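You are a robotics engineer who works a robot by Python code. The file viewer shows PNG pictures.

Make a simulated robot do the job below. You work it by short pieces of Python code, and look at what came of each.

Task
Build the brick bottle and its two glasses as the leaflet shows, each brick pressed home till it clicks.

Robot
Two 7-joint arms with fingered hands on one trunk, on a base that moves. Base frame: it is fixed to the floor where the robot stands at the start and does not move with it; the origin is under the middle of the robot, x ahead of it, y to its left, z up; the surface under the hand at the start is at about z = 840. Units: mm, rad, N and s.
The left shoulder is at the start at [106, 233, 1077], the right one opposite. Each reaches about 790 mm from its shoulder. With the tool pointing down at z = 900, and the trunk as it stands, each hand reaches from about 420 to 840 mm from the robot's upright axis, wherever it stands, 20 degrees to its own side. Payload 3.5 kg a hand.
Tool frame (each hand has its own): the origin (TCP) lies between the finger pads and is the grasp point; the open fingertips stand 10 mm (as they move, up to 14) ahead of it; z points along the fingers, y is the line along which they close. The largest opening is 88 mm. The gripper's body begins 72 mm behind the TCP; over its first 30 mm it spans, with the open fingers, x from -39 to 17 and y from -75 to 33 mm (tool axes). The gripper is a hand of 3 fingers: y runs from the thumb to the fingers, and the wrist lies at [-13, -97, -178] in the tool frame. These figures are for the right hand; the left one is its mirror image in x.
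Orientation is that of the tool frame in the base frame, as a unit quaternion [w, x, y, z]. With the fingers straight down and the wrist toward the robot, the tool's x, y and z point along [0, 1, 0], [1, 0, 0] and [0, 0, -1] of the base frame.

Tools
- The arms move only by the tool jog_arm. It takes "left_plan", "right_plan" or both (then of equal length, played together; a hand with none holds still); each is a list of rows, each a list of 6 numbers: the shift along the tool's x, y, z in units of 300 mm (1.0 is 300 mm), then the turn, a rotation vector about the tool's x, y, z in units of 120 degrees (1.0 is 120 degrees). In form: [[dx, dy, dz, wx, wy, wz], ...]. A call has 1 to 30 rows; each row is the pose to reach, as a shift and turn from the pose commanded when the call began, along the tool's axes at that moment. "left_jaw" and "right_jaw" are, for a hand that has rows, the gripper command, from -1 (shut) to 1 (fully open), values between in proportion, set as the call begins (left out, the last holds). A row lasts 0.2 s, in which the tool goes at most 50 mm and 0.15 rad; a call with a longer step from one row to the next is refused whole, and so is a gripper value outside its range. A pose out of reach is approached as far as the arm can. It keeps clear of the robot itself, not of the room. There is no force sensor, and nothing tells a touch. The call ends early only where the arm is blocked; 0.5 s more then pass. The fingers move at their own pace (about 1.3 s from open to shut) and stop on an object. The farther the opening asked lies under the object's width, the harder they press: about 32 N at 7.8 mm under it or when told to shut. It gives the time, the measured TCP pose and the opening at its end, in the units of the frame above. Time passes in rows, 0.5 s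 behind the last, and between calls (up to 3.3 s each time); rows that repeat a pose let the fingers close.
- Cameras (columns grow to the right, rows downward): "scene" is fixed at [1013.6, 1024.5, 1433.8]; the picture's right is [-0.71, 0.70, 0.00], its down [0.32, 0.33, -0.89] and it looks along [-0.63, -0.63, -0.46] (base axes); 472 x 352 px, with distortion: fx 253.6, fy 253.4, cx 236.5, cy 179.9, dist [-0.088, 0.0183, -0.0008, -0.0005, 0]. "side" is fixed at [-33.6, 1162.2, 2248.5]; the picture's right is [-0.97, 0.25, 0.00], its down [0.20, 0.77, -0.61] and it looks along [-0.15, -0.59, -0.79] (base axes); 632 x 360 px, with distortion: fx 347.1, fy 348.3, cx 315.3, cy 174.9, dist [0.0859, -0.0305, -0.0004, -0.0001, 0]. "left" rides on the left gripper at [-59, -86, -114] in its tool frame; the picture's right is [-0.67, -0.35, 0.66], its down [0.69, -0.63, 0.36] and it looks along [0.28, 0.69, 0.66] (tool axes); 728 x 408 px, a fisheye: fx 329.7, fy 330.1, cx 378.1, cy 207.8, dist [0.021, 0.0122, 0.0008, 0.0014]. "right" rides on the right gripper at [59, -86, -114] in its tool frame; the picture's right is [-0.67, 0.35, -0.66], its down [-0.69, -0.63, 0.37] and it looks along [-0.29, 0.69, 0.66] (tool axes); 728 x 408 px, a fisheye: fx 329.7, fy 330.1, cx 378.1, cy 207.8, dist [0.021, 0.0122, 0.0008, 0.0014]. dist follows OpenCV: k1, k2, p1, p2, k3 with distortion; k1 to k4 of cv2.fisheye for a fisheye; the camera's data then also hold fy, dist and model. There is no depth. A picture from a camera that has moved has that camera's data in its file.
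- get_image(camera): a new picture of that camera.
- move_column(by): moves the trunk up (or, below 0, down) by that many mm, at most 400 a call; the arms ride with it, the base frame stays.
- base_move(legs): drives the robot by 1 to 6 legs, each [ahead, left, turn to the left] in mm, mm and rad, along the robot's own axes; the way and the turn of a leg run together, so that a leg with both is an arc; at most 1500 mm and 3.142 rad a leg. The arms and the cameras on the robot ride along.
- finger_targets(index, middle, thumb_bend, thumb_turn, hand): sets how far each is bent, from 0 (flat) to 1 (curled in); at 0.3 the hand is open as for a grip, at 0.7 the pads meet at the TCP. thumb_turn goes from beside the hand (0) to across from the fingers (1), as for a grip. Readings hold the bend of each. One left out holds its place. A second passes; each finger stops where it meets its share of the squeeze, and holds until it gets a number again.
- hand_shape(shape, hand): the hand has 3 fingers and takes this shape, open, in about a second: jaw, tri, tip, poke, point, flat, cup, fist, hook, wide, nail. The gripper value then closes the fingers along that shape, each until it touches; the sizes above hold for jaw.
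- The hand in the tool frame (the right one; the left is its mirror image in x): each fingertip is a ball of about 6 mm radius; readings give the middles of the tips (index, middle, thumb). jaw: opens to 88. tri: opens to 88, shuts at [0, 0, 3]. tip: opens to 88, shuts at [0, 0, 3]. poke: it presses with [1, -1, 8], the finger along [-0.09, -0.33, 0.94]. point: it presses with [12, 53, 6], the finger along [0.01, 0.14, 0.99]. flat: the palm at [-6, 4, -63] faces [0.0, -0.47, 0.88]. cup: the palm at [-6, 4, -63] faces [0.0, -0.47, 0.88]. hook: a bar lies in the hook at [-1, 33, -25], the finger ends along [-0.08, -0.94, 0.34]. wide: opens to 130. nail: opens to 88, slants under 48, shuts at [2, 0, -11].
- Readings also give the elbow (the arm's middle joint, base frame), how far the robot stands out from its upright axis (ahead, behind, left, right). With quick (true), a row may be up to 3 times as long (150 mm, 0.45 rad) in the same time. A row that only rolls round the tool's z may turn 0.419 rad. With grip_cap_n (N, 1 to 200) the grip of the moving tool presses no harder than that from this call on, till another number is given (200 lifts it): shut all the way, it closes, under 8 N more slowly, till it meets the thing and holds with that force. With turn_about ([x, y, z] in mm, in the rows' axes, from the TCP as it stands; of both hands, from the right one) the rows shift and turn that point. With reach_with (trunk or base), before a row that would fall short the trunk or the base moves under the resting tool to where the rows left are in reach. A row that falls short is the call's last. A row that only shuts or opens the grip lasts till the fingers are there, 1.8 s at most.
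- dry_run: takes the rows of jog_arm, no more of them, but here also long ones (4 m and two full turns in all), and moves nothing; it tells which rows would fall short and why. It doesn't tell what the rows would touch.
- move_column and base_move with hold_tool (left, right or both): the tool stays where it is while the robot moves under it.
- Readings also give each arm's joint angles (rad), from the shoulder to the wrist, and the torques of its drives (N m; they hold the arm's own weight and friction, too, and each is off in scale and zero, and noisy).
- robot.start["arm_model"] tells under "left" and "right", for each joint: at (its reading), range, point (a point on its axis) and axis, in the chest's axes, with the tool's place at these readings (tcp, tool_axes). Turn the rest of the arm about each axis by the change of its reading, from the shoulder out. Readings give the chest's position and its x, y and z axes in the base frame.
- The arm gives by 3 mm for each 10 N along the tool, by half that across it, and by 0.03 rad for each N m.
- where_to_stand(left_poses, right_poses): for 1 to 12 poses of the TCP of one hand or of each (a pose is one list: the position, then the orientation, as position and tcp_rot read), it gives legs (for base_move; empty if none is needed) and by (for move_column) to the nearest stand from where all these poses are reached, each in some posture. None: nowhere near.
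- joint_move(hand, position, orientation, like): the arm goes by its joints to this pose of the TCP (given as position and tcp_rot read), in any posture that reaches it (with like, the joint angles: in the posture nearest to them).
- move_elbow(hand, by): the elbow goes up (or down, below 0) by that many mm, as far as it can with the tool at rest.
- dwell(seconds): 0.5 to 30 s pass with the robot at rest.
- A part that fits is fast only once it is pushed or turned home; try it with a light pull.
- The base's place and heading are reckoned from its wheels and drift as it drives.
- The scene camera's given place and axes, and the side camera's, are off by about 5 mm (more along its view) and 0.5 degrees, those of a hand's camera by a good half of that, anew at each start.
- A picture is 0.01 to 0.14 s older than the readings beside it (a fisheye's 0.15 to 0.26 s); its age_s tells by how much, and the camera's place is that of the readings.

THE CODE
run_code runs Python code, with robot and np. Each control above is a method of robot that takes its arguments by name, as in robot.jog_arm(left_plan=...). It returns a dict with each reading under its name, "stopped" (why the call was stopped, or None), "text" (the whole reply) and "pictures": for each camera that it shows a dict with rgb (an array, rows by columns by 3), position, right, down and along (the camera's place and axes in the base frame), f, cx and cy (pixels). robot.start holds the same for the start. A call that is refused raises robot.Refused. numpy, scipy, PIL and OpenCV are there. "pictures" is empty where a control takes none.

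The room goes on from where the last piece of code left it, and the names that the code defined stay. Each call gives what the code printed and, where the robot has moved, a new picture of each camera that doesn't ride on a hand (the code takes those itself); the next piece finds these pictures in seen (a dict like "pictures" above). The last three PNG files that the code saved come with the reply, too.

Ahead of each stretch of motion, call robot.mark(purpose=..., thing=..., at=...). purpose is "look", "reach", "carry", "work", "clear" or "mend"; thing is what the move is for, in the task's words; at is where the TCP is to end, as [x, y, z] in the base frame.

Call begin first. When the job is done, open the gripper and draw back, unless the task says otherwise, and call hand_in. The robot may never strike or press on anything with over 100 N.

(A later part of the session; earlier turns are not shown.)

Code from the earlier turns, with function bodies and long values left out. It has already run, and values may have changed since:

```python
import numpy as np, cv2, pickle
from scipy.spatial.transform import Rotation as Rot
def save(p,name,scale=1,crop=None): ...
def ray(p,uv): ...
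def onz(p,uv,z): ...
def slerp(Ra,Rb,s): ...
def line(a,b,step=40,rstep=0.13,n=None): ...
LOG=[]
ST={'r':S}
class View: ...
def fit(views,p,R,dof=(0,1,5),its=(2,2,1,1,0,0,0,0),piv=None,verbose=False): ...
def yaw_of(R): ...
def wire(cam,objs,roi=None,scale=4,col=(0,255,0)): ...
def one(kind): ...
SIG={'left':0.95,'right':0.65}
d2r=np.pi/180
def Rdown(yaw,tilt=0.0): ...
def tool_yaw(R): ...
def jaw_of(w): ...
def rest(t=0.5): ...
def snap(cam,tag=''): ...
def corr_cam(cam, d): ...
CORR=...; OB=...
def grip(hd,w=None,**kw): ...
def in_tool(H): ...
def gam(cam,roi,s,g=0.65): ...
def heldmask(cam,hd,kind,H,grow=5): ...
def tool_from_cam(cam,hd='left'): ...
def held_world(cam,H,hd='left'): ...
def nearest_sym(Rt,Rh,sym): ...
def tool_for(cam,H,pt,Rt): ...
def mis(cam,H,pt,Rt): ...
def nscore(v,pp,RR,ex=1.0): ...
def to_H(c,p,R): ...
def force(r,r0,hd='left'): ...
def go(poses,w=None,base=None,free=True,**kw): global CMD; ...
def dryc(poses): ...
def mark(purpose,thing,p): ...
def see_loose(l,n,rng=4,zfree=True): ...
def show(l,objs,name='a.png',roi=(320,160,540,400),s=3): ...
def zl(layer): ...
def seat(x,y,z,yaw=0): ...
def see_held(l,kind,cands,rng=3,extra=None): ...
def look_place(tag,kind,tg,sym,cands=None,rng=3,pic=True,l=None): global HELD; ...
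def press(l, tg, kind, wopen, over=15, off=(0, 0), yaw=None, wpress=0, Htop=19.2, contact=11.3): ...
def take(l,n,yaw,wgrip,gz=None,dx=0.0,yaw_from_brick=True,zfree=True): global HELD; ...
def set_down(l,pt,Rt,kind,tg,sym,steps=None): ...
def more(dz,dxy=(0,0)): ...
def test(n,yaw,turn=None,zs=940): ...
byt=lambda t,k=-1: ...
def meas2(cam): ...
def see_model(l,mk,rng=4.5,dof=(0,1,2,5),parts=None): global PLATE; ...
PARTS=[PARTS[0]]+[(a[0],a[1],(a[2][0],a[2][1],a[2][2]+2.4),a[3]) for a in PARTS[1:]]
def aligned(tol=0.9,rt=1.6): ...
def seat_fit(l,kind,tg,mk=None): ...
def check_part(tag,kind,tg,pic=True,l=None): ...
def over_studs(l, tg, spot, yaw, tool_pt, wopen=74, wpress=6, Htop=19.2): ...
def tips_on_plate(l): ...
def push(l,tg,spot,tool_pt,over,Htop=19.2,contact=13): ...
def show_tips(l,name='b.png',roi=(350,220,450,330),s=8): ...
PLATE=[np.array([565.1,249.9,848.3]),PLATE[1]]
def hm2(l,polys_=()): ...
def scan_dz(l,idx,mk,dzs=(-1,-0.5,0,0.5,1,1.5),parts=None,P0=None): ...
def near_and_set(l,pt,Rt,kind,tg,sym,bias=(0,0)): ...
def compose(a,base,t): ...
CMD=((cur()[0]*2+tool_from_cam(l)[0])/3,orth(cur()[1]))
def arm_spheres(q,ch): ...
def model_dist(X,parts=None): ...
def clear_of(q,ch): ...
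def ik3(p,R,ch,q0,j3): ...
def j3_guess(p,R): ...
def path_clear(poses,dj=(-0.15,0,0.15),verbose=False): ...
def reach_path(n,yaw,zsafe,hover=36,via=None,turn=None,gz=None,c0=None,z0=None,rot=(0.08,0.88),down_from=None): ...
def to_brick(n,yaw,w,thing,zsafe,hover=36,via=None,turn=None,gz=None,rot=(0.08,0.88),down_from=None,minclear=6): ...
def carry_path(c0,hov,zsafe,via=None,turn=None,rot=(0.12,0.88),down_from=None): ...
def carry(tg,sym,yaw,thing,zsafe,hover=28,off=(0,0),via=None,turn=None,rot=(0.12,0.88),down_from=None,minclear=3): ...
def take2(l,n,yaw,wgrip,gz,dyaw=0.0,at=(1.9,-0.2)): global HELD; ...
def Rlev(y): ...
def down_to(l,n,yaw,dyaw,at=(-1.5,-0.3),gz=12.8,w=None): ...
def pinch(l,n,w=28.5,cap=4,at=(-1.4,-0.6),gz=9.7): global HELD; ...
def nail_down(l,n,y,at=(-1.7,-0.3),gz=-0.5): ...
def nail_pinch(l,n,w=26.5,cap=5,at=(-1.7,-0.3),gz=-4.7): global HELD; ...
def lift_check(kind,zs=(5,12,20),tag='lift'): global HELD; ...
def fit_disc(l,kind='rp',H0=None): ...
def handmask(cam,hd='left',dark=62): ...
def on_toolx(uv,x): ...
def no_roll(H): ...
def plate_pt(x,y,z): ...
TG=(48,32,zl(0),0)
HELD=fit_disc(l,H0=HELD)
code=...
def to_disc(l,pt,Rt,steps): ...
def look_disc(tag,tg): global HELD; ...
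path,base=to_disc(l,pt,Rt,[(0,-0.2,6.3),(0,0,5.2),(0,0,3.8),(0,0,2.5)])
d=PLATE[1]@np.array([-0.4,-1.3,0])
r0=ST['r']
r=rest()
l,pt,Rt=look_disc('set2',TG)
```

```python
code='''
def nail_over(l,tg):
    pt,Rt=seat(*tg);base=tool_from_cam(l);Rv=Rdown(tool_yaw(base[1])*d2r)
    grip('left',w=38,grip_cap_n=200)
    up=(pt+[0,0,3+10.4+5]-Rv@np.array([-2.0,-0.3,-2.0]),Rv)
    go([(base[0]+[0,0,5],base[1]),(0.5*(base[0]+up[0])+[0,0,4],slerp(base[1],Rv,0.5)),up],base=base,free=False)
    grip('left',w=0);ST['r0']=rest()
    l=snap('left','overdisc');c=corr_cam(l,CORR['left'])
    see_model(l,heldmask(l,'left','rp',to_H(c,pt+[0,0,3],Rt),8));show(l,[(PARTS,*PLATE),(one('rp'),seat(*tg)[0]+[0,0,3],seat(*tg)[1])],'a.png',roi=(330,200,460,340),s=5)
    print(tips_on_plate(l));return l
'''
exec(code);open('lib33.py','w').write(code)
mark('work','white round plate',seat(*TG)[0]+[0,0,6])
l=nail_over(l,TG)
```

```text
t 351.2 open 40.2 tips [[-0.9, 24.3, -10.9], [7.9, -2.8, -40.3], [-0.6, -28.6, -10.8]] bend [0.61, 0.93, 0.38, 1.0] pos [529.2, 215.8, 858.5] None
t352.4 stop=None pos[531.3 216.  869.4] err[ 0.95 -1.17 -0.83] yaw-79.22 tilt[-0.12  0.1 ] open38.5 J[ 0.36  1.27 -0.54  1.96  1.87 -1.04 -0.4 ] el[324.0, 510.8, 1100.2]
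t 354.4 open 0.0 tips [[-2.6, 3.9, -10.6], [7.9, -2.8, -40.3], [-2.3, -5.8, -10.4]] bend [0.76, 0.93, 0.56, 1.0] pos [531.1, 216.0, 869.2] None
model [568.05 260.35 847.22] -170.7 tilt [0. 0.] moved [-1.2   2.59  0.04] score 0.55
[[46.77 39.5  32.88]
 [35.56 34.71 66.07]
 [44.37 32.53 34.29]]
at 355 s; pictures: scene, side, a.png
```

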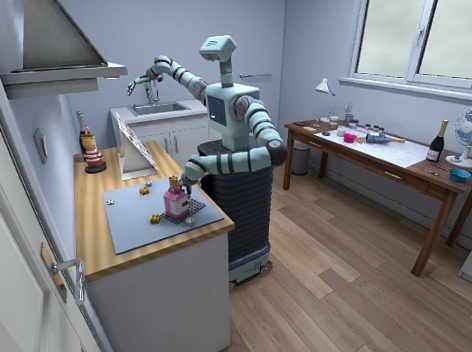

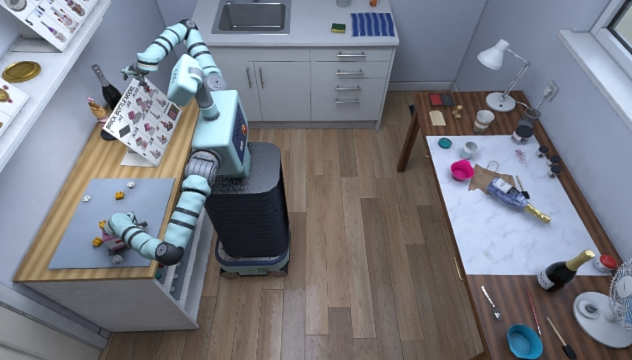

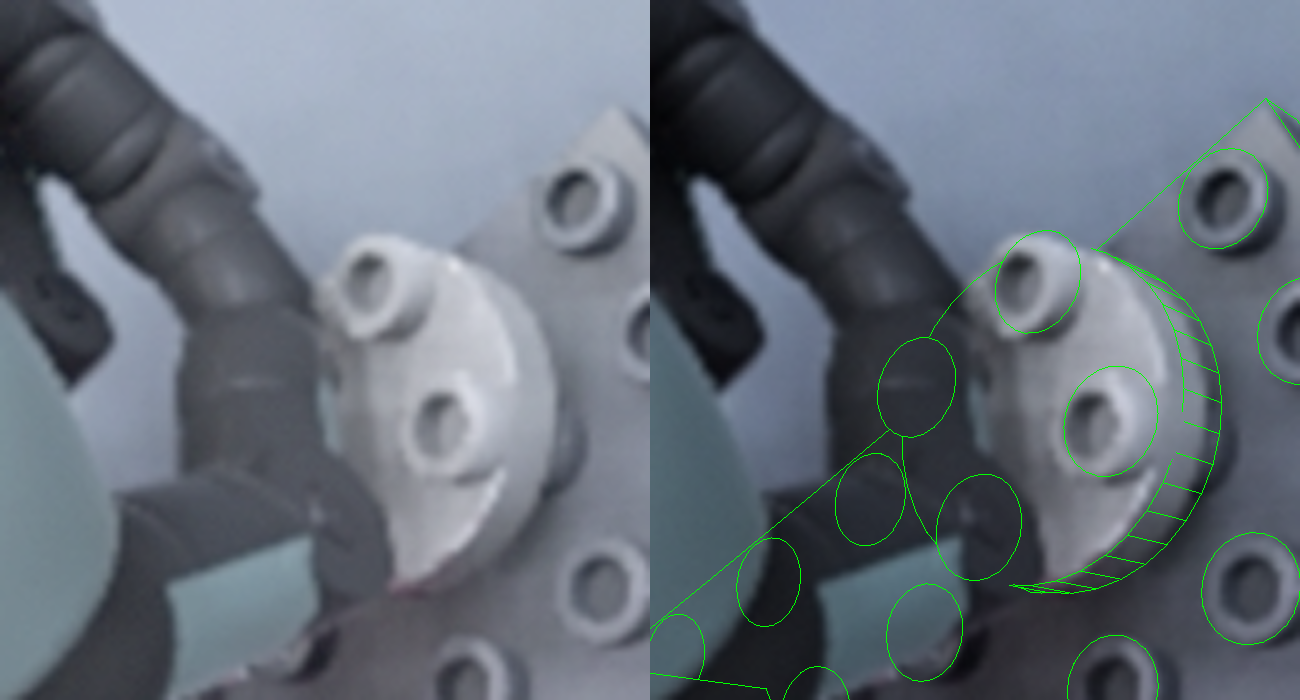

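```python
code='''
SHUTM=np.zeros((408,728),np.uint8)
cv2.fillPoly(SHUTM,[np.array([(0,185),(65,197),(120,235),(170,190),(220,159),(270,146),(290,156),(325,175),(352,208),(372,222),(384,240),(384,244),(396,266),(400,288),(409,303),(410,322),(400,329),(375,340),(355,356),(330,368),(300,358),(245,308),(220,350),(185,408),(0,408)],np.int32)],1)
_handmask1=globals().get('_handmask1',handmask)
def handmask(cam,hd='left',dark=62):
    if hd=='left' and cam['read'].get('left_shape')=='nail' and cam['read']['left_opening']<12: return 1-cv2.dilate(SHUTM,np.ones((5,5),np.uint8))
    return _handmask1(cam,hd,dark)
def disc_seat(l,tg,kind='rp'):
    c=corr_cam(l,CORR['left']);pt,Rt=seat(*tg);see_model(l,heldmask(l,'left',kind,to_H(c,pt+[0,0,2],Rt),7));pt,Rt=seat(*tg)
    v=View(c,one(kind),handmask(l),SIG['left'])
    for dz in (0,1,2,3,4,5):
        p,R,inf=fit([v],pt+[0,0,dz],Rt,(0,1,5),(1,0,0,0));print(dz,(PLATE[1].T@(p-pt)).round(2),round(yaw_of(Rt.T@R),1),round(float(nscore(v,p,R,0)),3))
    p,R,inf=fit([v],pt+[0,0,2],Rt,(0,1,2,5),(1,0,0,0));p,R,inf=fit([v],p,R,range(6),(0,0,0,0))
    print('free',(PLATE[1].T@(p-pt)).round(2),np.degrees(Rot.from_matrix(Rt.T@R).as_rotvec()).round(1),round(float(nscore(v,p,R,0)),3))
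    show(l,[(PARTS,*PLATE),(one(kind),p,R)],'a.png',roi=(330,200,460,340),s=5);return p,R
'''
exec(code);open('lib34.py','w').write(code)
p,R=disc_seat(l,TG);save(l,'b.png',2)
```

```text
model [568.05 260.34 847.17] -170.69 tilt [0. 0.] moved [ 0.   -0.01 -0.05] score 0.59
0 [0.34 0.21 0.  ] -0.6 0.952
1 [0.75 0.21 1.  ] -1.3 0.956
2 [0.25 0.57 2.  ] 1.0 0.954
3 [-0.98  0.44  3.  ] 2.2 0.748
4 [-1.    0.04  4.  ] 2.1 0.675
5 [-0.67 -0.46  5.  ] 1.4 0.649
free [-1.33  0.99  3.51] [3.9 7.9 2.6] 0.88
at 355 s; pictures: a.png, b.png
```

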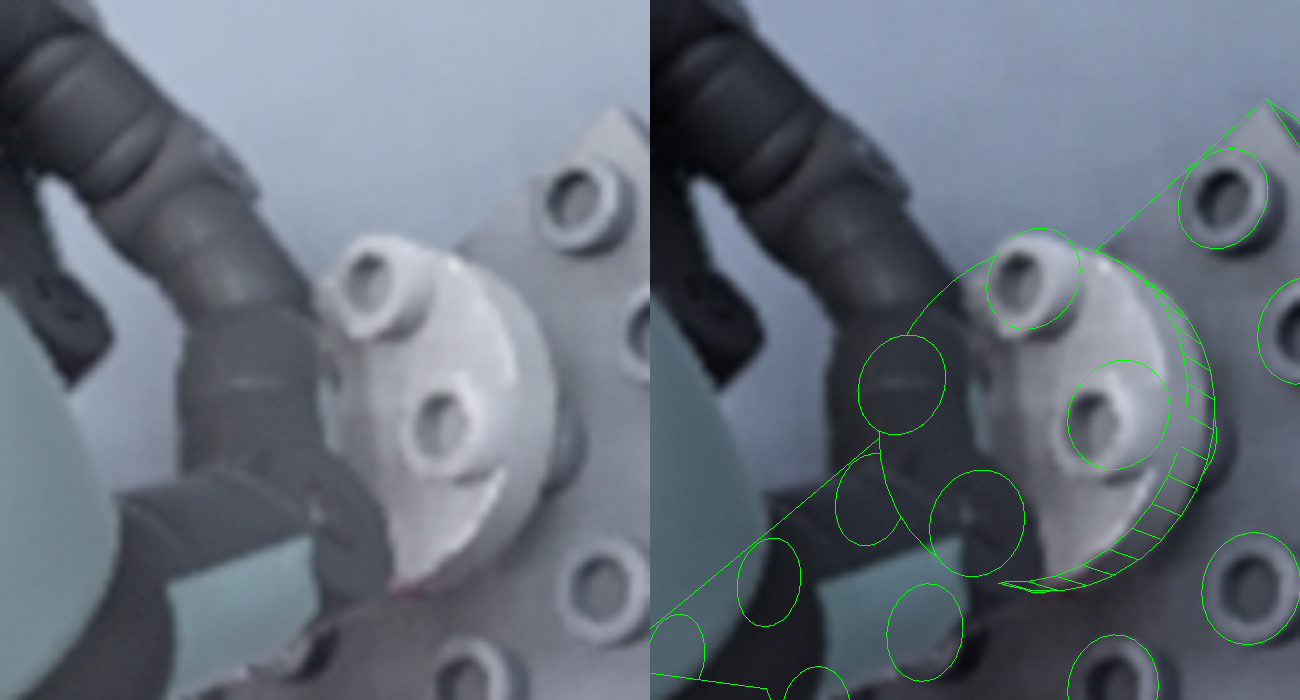

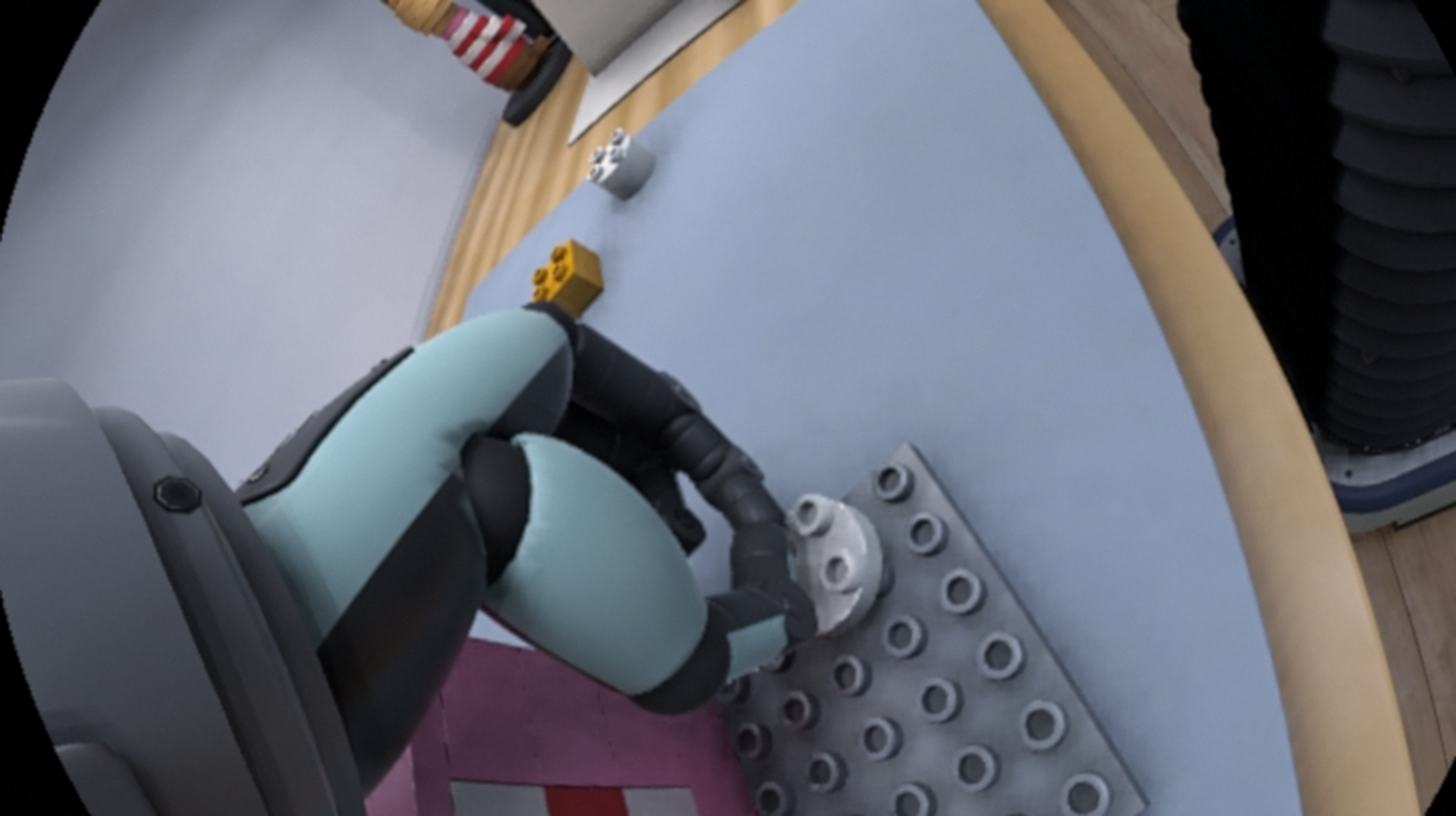

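```python
c=corr_cam(l,CORR['left']);pT,RT=tool_from_cam(l)
def on_toolz(uv,z):
    o=RT.T@(c['position']-pT);d=RT.T@ray(c,np.array(uv,float));return o+d*(z-o[2])/d[2]
print(on_toolz((330+250/5,200+372/5),-9.8),on_toolz((330+245/5,200+300/5),-10.5))
code='''
def nail_push(l,tg,dz,tool_pt=(-4.0,-1.0),spot=(0,0),steps=None):
    # dz: how far the nails' ends are sent under the top of a round plate that lies 3 mm high
    pt,Rt=seat(*tg);base=tool_from_cam(l);Rv=Rdown((yaw_of(PLATE[1])+90+ST.get('dy',0))*d2r)
    at=lambda z:(pt+PLATE[1]@np.array([*spot,3+6.4+z])-Rv@np.array([*tool_pt,-2.0]),Rv)
    r=go([at(z) for z in steps]+[at(-dz)],base=base,free=False);r=rest();print('F',force(r,ST['r0']),r['left_fingertips']);return snap('left','push')
'''
exec(code);open('lib35.py','w').write(code)
```

```text
[-2.86 -4.64 -9.8 ] [ -5.85   0.87 -10.5 ]
at 355 s; pictures: none, as the robot has not moved
```

```python
l=nail_push(l,TG,0.0,tool_pt=(-3.6,-1.0),spot=(0.2,0),steps=[6.5,3.5,1.5]);p,R=disc_seat(l,TG);print(tips_on_plate(l))
```

```text
t358.2 stop=None pos[528.7 220.4 862.2] err[-0.68 -0.16  0.98] yaw-80.82 tilt[-0.11 -0.01] open0.0 J[ 0.34  1.27 -0.53  1.94  1.9  -1.04 -0.46] el[317.3, 512.9, 1099.4]
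F [-1.47 -0.66  6.04] [[-3.5, 1.5, -10.7], [7.1, -2.2, -49.5], [-2.0, -5.1, -11.3]]
model [567.94 259.43 846.33] -170.75 tilt [0. 0.] moved [-0.11 -0.92 -0.84] score 0.57
0 [-0.29  0.12  0.  ] 1.3 0.997
1 [-0.31  0.81  1.  ] 0.3 0.708
2 [0.1 0.6 2. ] -0.9 0.624
3 [ 0.5  -0.08  3.  ] -0.9 0.648
4 [ 0.63 -0.54  4.  ] -0.5 0.704
5 [-0.23 -0.35  5.  ] 0.1 0.982
free [-1.1   1.12  1.84] [-0.5  5.1 -0. ] 0.581
[[49.19 34.47 26.86]
 [38.59 30.72 65.66]
 [47.71 27.87 27.46]]
at 359 s; pictures: scene, side, a.png
```

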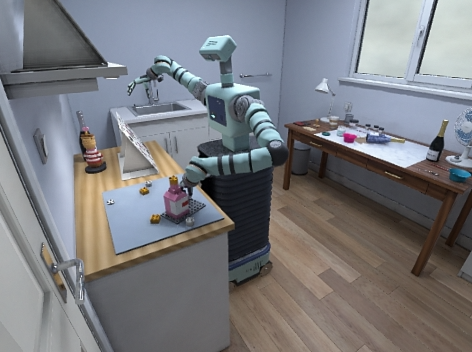

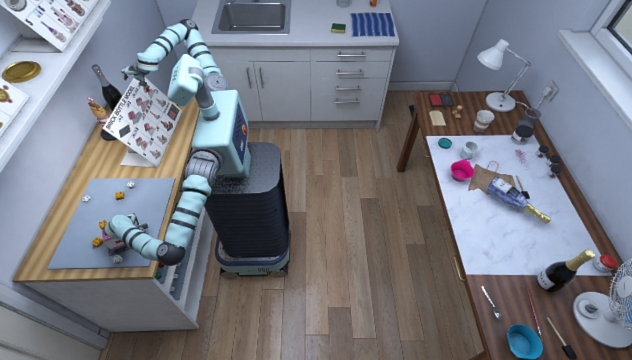

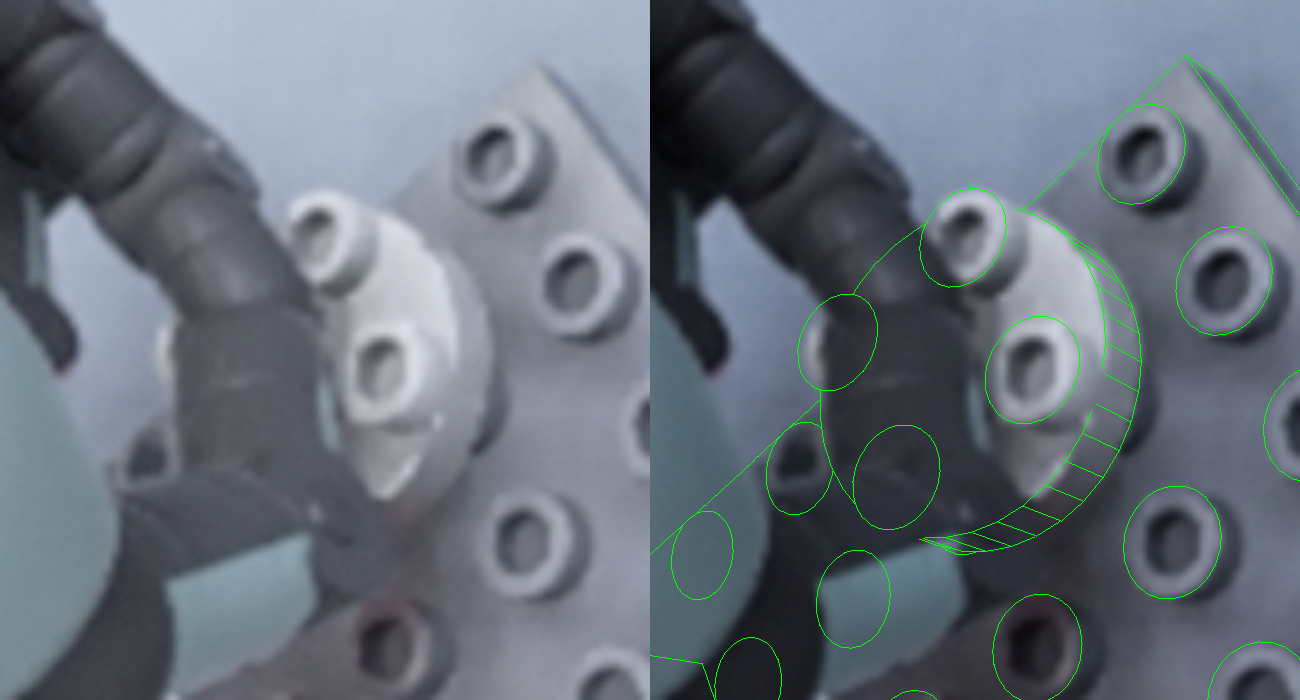

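```python
go([(CMD[0]-[0,0,z],CMD[1]) for z in (3,6,8.5)],free=False);r=rest();print('F',force(r,ST['r0']),r['left_fingertips'])
l=snap('left','pressed');p,R=disc_seat(l,TG);print(tips_on_plate(l))
```

```text
t359.7 stop=None pos[528.1 220.1 860.1] err[-0.6  -1.38  7.9 ] yaw-80.82 tilt[-0.1  -0.24] open0.0 J[ 0.34  1.26 -0.54  1.92  1.9  -1.04 -0.48] el[319.7, 510.6, 1092.1]
F [-1.85  1.19 20.36] [[-3.5, 1.5, -10.7], [7.1, -2.2, -49.5], [-2.4, -5.7, -11.7]]
model [568.88 259.94 846.86] -170.78 tilt [0. 0.] moved [0.94 0.51 0.53] score 0.58
0 [0.15 0.17 0.  ] -0.1 0.639
1 [ 0.6  -0.48  1.  ] -0.4 0.639
2 [-0.03 -0.64  2.  ] -0.2 0.892
3 [-0.57  0.07  3.  ] -0.6 0.936
4 [-0.36 -0.28  4.  ] -0.2 0.923
5 [-0.27 -0.55  5.  ] 0.3 0.924
free [-1.83  1.77 -0.67] [ 0.9  6.9 -1.2] 0.644
[[49.09 34.54 24.28]
 [38.54 30.58 63.06]
 [48.02 27.33 25.24]]
at 360 s; pictures: scene, side, a.png
```

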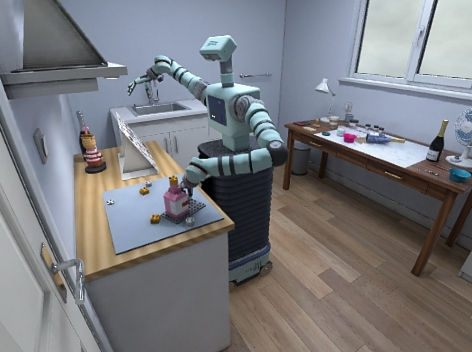

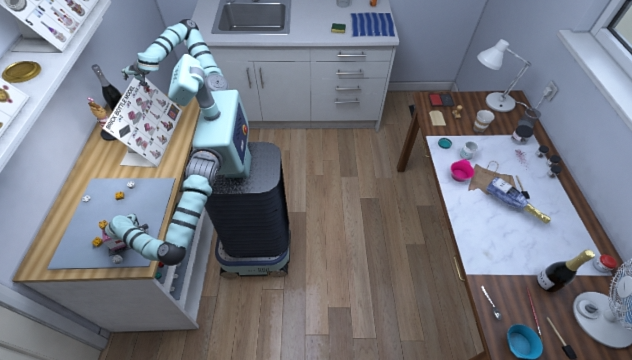

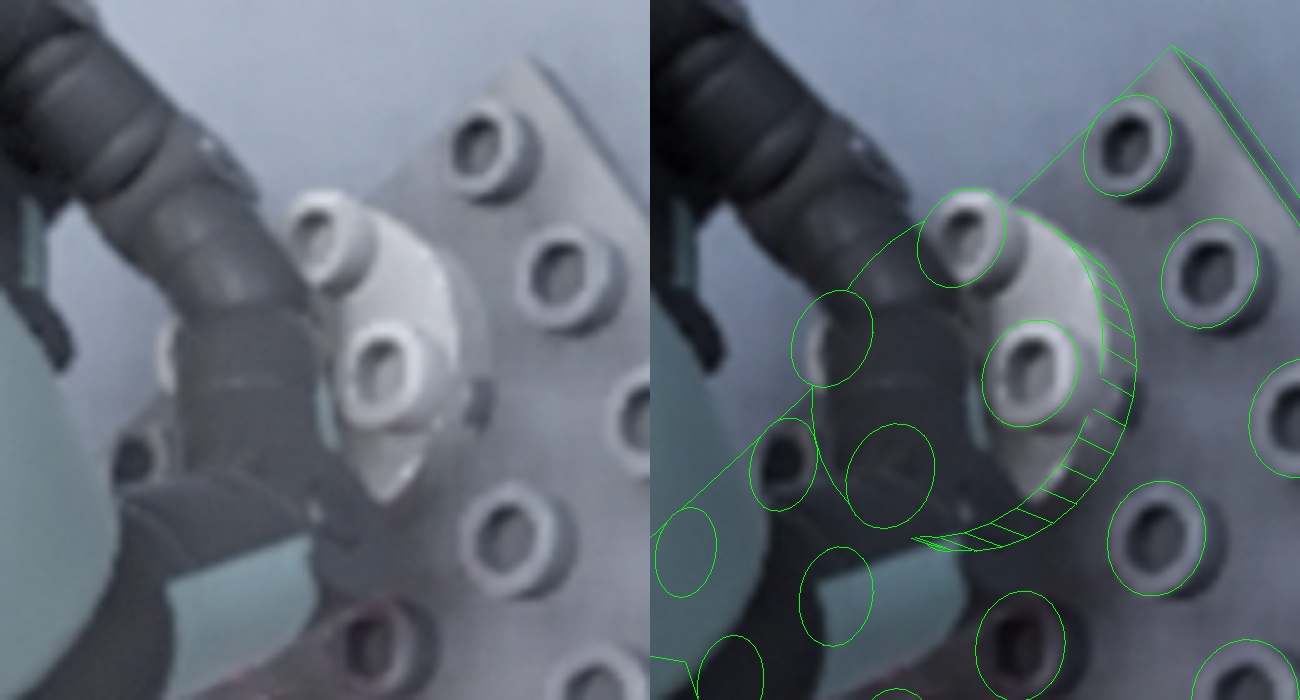

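```python
c=corr_cam(l,CORR['left']);roi=(345,220,440,320);save(np.hstack([gam(l,roi,7,0.65),wire(c,[(PARTS,*PLATE),(one('rp'),*seat(*TG))],roi,7)]),'a.png')
```

```text
at 360 s; pictures: a.png
```

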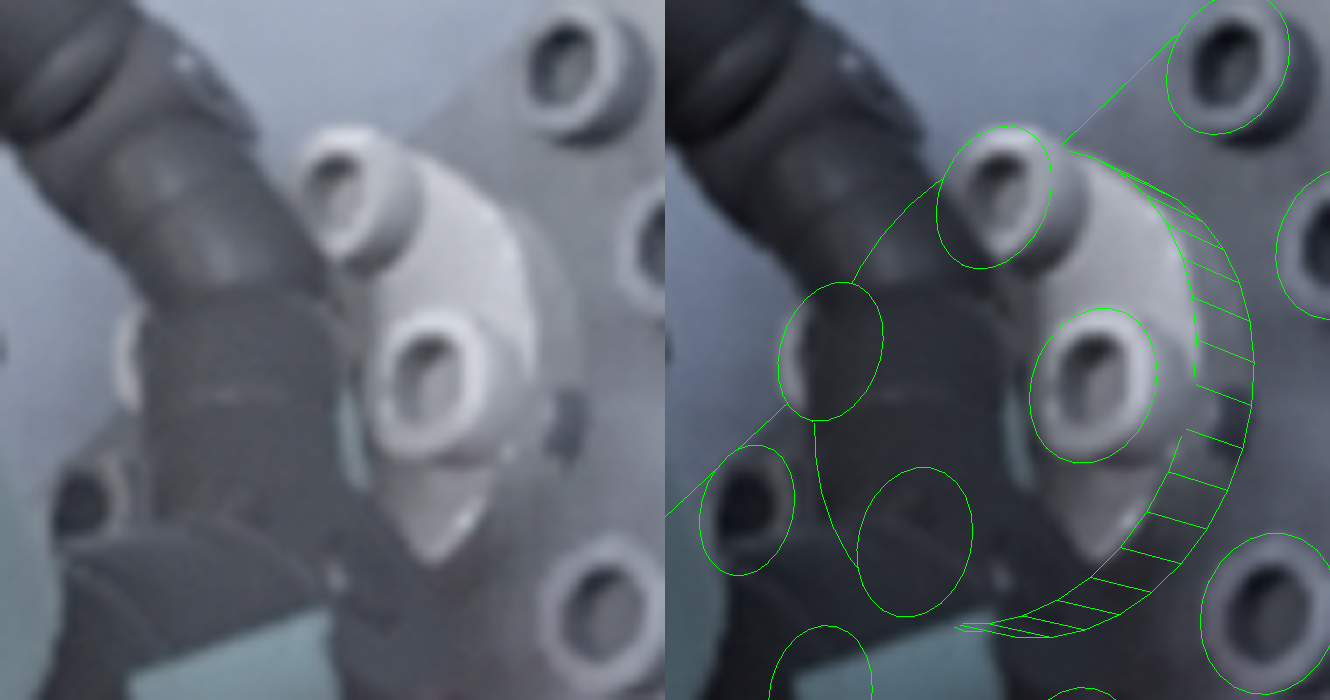

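```python
PARTS.append(('whitef1','rp',(48,32,zl(0)),0.0))
lo=[p for cam,p in LOG if p.get('tag')=='overT'][-1];c=corr_cam(lo,CORR['left'])
e=np.array([onz(c,(1100/2,290/2),847.4),onz(c,(1440/2,357/2),847.4)]);u=(e[1]-e[0])[:2];u/=np.linalg.norm(u);nrm=np.array([-u[1],u[0]]);print(e,nrm,(e[0][:2]-[766.1,-5.3])@nrm)
via=[plate_pt(50,75,75),np.array([600,70,935.])]
lift,path,over=reach_path('U',22.5,895,gz=0,hover=26,via=via,down_from=925,rot=(0.08,0.85))
print(len(path),dryc(lift+path+[(over[0]-[0,0,32],over[1])]),path_clear(path,dj=(-0.4,0,0.2),verbose=True))
```

```text
[[809.35  61.22 847.4 ]
 [789.09 -22.75 847.4 ]] [ 0.97 -0.23] 26.44343346140665
0 [529. 219. 896.] -81 (6.833939907390054, 'wrist') 0.0
1 [530. 201. 912.] -75 (19.569371284622704, 'wrist') 0.0
2 [535. 181. 919.] -68 (28.449405608581003, 'wrist') 0.0
3 [544. 161. 923.] -61 (33.6694352542378, 'wrist') 0.0
4 [554. 142. 926.] -54 (41.94481208702253, 'wrist') 0.0
5 [566. 124. 928.] -47 (53.7043365891176, 'wrist') 0.0
6 [578. 106. 930.] -40 (67.68976799782537, 'wrist') 0.0
7 [593.  90. 932.] -33 (80.93125070050107, 'forearm') 0.0
8 [610.  76. 932.] -26 (80.74390483630387, 'forearm') 0.0
9 [627.  63. 932.] -19 (79.93023540853544, 'forearm') 0.0
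10 [646.  52. 932.] -12 (78.53288865557454, 'forearm') 0.0
11 [665.  41. 931.] -5 (76.62531636576577, 'forearm') 0.0
12 [685.  32. 930.] 2 (74.50758898947447, 'elbow') 0.0
13 [705.  23. 928.] 9 (75.9755692502339, 'elbow') 0.0
14 [724.  14. 925.] 16 (83.80642047662087, 'elbow') 0.0
15 [746.   4. 920.] 23 (100.43487386356196, 'elbow') 0.0
16 [766.  -5. 891.] 23 (121.78144825347431, 'elbow') 0.0
17 [766.  -5. 873.] 23 (125.43079770939934, 'elbow') 0.0
18 every row is in reach (6.8, 'wrist', 0, 0)
at 360 s; pictures: scene, side
```

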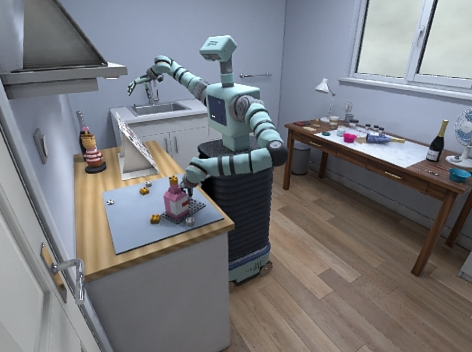

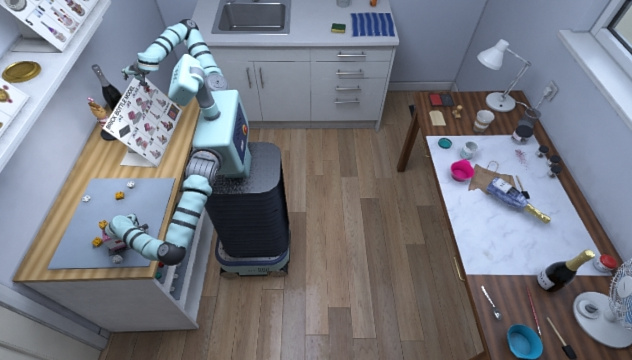

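```python
l=to_brick('U',22.5,44,'white round plate',895,gz=0,hover=26,via=via,down_from=925,rot=(0.08,0.85),minclear=5)
if l is not None:
    p,R=see_loose(l,'U');OB['U']=(OB['U'][0],p,R);c=corr_cam(l,CORR['left']);print(in_tool(to_H(c,p,R)),l['read']['left_fingertips']);save(l,'b.png',2);save(wire(c,[(OB['U'][0],p,R)],scale=8),'a.png')
```

```text
18 every row is in reach clear (6.8, 'wrist', 0, 0)
t365.9 stop=None pos[764.2  -5.4 872.5] err[-1.93 -0.57 -0.78] yaw22.59 tilt[0.13 0.19] open44.1 J[ 1.27  0.23 -0.91  0.68  0.85 -1.54  1.81] el[463.4, 167.2, 1095.6]
U seen at [767.69  -5.59 847.46] 22.6 diff [ 1.56 -0.76  0.18] score 0.47
(array([-2.13, -1.39, 25.82]), array([0.09, 0.26]), 90.02199431656108) [[0.3, 27.8, -11.2], [6.5, -2.8, -38.1], [-0.1, -28.2, -12.4]]
at 366 s; pictures: scene, side, b.png, a.png
```

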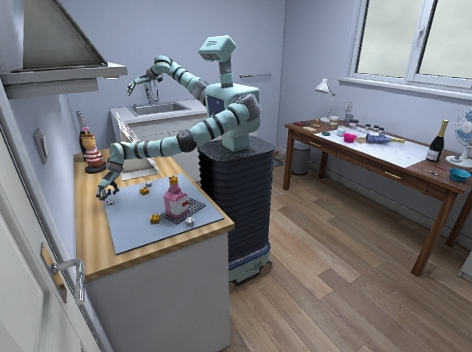

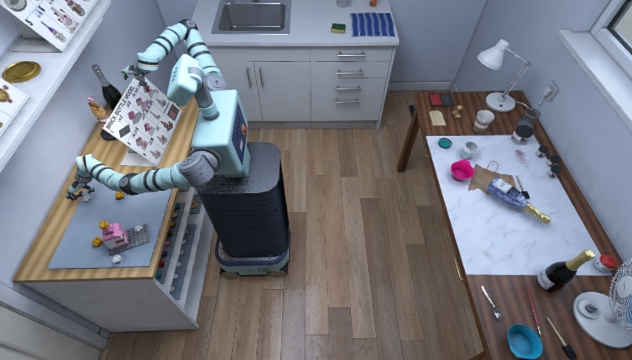

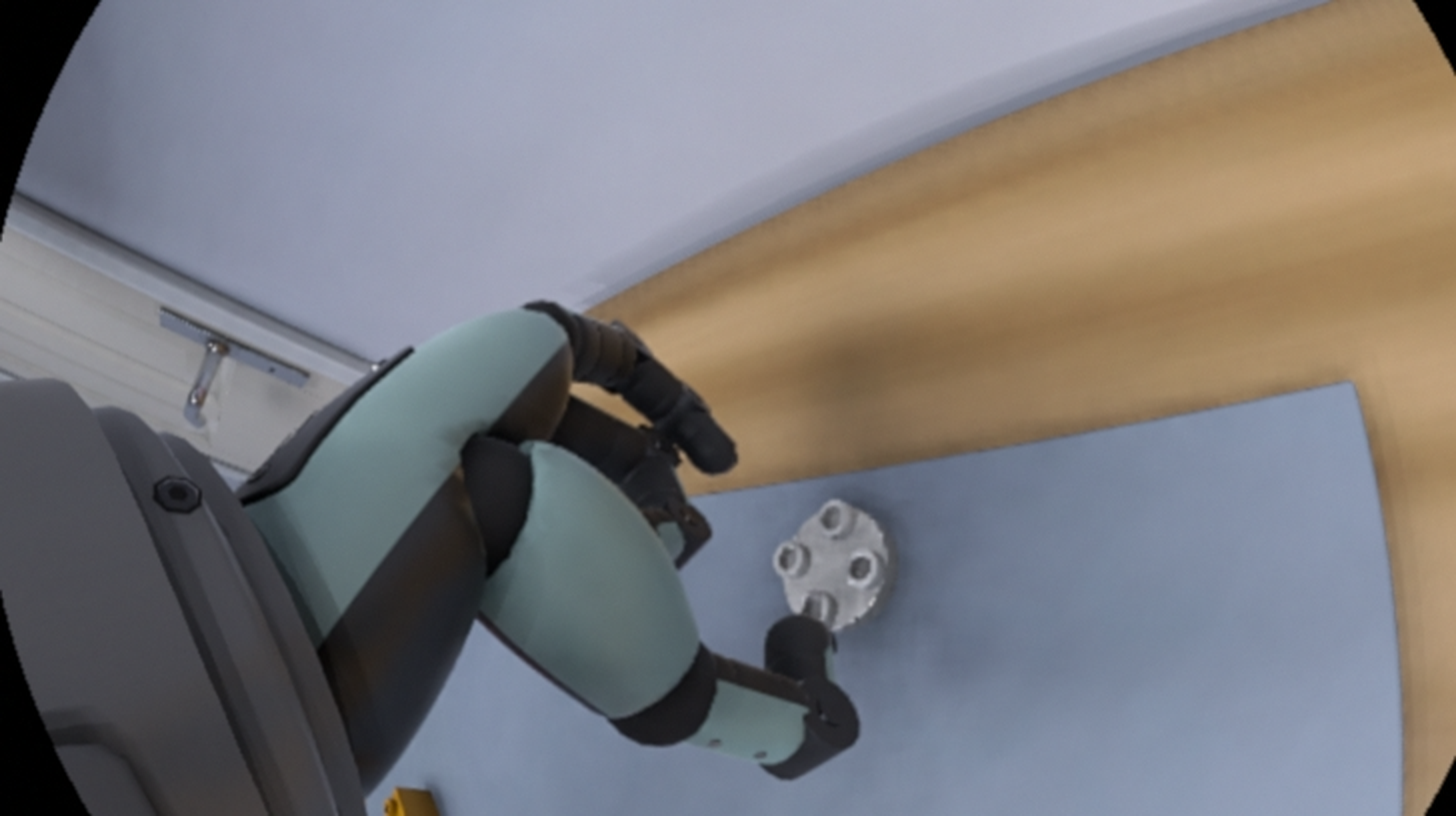

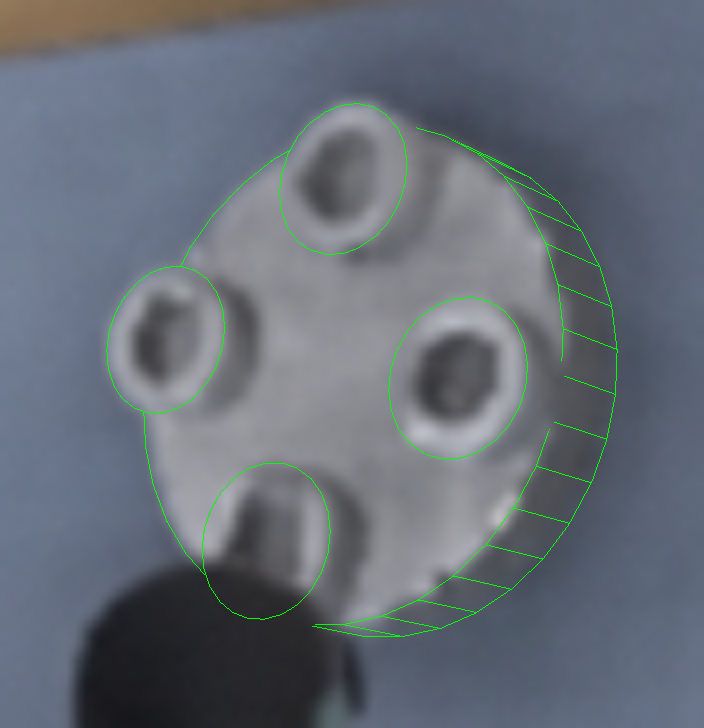

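```python
import inspect, glob
import re
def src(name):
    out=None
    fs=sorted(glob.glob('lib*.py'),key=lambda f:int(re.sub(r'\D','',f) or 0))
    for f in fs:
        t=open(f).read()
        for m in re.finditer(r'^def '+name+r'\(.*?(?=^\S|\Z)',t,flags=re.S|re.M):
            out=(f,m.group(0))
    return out
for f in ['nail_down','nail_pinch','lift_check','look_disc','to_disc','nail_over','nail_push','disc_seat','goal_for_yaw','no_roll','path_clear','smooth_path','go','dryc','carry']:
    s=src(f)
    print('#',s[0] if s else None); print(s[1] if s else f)
```

```text
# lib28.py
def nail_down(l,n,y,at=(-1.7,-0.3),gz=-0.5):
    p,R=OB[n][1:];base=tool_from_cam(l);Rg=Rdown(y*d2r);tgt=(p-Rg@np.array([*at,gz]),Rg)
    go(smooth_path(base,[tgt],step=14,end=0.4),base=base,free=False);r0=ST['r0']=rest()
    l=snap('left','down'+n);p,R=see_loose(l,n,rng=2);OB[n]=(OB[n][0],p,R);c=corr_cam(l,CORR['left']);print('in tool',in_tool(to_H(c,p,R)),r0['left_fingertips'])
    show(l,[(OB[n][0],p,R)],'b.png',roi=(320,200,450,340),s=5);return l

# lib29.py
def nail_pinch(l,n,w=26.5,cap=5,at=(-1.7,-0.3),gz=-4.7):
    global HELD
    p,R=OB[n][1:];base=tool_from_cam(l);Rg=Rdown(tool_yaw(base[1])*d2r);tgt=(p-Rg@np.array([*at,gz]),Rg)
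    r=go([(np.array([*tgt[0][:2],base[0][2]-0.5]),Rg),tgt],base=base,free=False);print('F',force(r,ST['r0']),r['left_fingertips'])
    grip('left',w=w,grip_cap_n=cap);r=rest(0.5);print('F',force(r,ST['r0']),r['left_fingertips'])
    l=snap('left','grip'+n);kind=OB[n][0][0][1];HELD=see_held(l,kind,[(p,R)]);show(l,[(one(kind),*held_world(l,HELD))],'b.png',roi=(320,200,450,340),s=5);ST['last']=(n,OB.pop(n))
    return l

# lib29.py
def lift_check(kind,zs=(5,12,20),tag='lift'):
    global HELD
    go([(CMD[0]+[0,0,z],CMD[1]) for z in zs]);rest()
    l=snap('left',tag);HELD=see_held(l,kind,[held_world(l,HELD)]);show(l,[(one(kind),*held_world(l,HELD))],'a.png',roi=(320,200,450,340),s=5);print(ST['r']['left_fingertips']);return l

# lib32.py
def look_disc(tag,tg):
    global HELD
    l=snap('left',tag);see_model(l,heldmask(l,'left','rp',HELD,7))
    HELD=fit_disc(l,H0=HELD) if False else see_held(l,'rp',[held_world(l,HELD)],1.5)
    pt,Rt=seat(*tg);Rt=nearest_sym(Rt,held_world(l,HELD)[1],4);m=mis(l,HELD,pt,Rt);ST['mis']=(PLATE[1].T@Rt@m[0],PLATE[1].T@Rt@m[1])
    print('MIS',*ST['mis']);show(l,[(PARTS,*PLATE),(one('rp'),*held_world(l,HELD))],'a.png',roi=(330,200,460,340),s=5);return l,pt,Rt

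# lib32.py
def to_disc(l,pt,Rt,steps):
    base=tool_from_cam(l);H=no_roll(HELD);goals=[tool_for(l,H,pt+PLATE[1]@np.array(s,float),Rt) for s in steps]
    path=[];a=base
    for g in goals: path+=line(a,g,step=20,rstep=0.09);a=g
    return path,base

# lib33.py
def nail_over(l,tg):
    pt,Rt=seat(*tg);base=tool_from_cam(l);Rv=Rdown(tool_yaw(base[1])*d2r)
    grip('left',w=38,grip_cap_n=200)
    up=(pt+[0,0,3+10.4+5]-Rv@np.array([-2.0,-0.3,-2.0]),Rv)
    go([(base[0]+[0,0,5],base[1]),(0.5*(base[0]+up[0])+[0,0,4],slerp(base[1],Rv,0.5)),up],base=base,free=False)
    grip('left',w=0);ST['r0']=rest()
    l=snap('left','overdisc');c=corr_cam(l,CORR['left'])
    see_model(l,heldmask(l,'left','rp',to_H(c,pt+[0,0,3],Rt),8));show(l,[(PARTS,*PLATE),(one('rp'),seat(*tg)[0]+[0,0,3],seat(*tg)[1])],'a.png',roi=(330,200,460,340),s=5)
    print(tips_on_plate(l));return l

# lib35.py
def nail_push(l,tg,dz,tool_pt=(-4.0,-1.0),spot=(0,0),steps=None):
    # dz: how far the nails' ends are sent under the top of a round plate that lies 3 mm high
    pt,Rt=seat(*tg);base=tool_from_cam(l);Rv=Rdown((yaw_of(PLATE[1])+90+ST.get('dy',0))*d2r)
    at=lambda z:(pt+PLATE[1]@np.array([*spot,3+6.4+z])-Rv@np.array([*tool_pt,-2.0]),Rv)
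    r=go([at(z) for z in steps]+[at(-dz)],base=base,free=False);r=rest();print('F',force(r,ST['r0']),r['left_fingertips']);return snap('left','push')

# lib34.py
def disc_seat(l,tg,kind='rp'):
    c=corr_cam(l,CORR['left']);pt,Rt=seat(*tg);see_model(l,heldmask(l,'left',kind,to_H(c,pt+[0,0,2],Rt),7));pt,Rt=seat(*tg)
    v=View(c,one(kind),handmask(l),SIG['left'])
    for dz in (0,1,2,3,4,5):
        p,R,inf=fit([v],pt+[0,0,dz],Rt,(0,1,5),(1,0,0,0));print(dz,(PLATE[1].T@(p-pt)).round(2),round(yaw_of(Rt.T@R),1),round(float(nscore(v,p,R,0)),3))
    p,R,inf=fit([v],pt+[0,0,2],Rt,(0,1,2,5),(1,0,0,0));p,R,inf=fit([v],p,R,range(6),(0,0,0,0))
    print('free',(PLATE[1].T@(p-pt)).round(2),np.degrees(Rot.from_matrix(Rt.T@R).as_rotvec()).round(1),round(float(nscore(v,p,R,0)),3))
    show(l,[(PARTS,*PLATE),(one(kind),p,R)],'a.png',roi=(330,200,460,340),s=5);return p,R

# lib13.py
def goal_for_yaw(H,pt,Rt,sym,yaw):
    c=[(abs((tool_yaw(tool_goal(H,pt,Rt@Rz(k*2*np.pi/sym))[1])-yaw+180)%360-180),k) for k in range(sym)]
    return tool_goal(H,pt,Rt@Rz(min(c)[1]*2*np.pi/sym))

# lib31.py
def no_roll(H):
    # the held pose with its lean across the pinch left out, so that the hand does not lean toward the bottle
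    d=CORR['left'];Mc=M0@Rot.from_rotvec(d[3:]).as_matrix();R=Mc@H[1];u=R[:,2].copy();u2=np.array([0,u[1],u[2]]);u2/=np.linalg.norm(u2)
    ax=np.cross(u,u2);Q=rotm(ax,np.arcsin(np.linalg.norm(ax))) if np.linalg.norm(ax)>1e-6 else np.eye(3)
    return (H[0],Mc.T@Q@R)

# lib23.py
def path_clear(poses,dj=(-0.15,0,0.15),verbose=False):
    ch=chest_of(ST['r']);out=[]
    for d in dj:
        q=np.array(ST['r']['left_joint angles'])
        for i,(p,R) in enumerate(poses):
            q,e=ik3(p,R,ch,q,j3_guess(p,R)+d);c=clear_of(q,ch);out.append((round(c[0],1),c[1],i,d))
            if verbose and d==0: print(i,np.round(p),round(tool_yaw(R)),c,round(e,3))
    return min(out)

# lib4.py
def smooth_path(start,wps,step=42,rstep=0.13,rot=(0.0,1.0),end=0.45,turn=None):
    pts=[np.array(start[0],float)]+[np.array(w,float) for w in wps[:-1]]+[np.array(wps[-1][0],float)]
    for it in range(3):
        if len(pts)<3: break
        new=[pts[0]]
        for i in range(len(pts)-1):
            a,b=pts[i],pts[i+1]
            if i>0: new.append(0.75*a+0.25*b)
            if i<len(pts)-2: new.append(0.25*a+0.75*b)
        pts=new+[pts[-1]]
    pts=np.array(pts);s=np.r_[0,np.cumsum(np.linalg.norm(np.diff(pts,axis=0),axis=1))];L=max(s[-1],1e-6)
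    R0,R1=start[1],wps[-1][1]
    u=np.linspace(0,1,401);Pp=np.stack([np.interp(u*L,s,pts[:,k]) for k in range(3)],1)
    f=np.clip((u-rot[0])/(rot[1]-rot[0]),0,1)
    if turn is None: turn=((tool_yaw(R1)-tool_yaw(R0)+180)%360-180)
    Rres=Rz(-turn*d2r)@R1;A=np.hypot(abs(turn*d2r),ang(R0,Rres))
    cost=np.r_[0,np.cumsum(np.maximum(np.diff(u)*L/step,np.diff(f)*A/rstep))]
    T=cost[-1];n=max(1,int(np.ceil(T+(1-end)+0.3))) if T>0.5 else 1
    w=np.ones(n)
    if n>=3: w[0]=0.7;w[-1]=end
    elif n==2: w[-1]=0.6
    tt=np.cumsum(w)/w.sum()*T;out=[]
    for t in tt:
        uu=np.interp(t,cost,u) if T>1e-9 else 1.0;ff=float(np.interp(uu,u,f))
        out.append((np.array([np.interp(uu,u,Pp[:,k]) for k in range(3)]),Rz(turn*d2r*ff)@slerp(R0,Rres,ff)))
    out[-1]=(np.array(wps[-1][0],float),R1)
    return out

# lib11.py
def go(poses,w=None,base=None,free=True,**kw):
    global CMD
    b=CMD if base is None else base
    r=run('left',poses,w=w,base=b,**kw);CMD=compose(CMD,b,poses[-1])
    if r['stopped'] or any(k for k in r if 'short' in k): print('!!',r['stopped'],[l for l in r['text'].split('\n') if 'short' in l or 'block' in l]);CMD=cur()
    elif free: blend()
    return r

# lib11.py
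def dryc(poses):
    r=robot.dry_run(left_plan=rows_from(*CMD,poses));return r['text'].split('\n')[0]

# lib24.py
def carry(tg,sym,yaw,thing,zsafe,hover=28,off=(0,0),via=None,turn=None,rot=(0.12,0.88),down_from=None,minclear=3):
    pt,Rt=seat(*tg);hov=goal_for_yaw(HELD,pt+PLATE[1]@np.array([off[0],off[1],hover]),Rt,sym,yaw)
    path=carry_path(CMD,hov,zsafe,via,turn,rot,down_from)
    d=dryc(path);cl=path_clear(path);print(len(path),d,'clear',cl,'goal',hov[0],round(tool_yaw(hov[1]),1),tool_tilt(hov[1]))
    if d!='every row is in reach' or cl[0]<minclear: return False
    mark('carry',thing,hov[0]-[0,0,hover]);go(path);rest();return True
at 366 s; pictures: none, as the robot has not moved
```

```python
print(ST['r']['left_position'] if 'left_position' in ST['r'] else [k for k in ST['r']], CMD[0], OB['U'][1])
l=nail_down(l,'U',22.6)
```

```text
[764.2, -5.4, 872.3] [765.55  -5.   873.05] [767.69  -5.59 847.46]
t367.3 stop=None pos[765.7  -5.9 847.2] err[-1.62 -2.    0.24] yaw22.59 tilt[-0.38 -0.16] open44.1 J[ 1.27  0.18 -0.93  0.56  0.82 -1.43  1.77] el[453.4, 152.6, 1089.1]
U seen at [766.37  -7.53 847.59] 22.7 diff [-1.32 -1.94  0.13] score 0.65
in tool (array([-2.08, -0.61, -0.99]), array([-0.03, -0.31]), 89.9649744389087) [[0.3, 27.8, -11.2], [6.5, -2.8, -38.1], [-0.1, -28.2, -12.4]]
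at 368 s; pictures: scene, side, b.png
```

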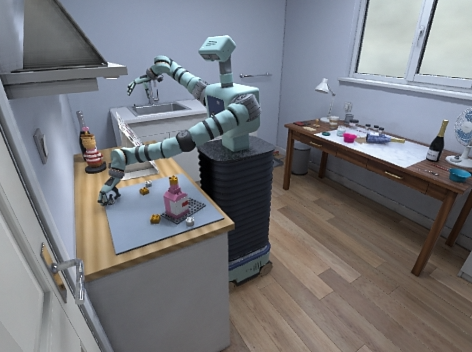

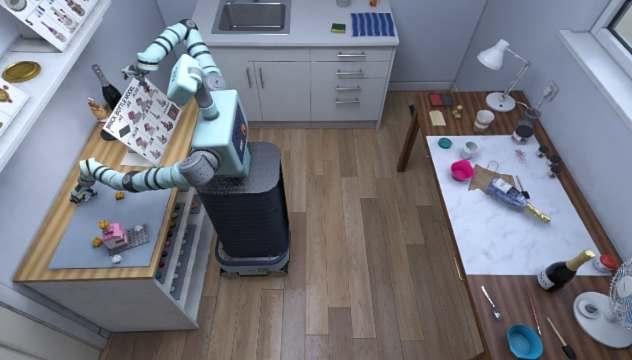

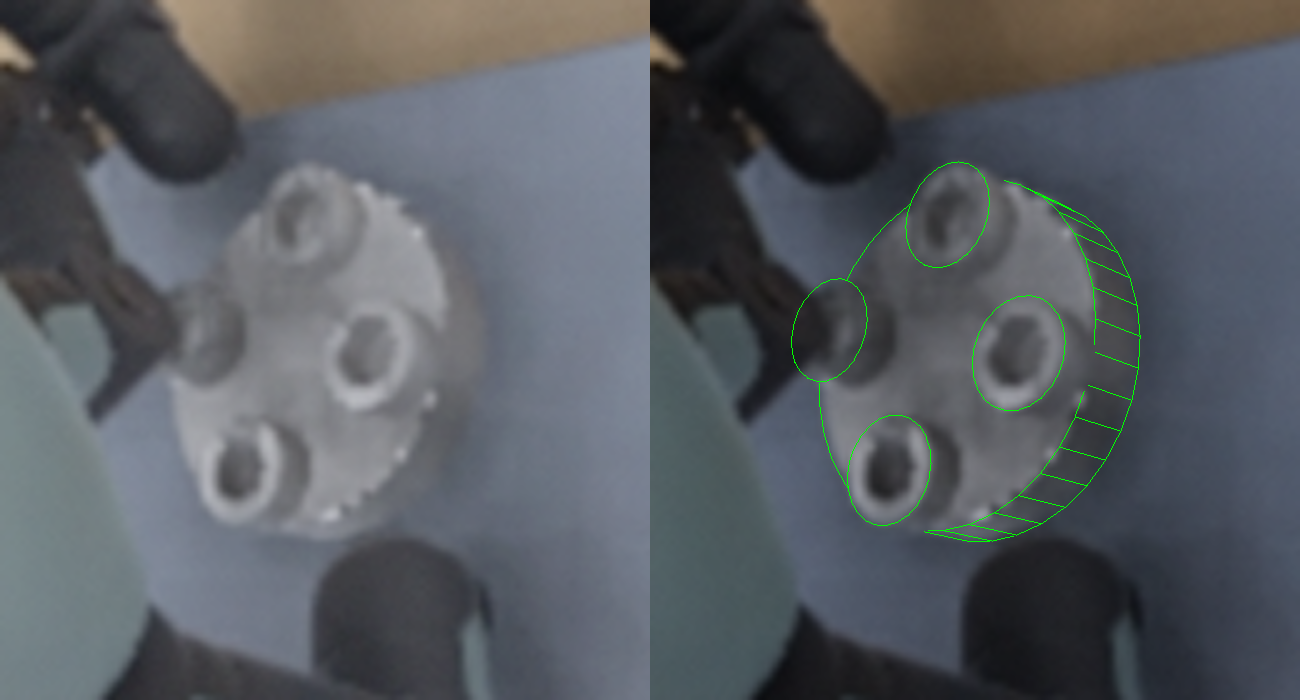

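```python
l=nail_pinch(l,'U')
```

```text
t368.8 stop=None pos[764.3  -5.8 844.3] err[-1.69  0.05  1.41] yaw22.59 tilt[0.03 0.25] open44.2 J[ 1.28  0.16 -0.94  0.52  0.81 -1.4   1.76] el[451.8, 145.2, 1093.2]
F [-0.93  0.52  2.41] [[0.3, 27.8, -11.2], [6.5, -2.8, -38.1], [-0.1, -28.2, -12.4]]
t 369.5 open 34.4 tips [[-1.6, 20.8, -11.2], [6.5, -2.8, -38.1], [-1.0, -22.9, -12.1]] bend [0.68, 0.93, 0.41, 1.0] pos [764.6, -6.0, 843.8] None
F [-1.02  0.37  2.73] [[-0.5, 18.9, -11.4], [7.3, -2.8, -39.8], [-0.5, -21.8, -10.0]]
held [-0.88 -1.88 -3.71] tilt [-0.37  1.3 ] yaw 89.5 score 0.67 open 29.0
at 370 s; pictures: scene, side, b.png
```

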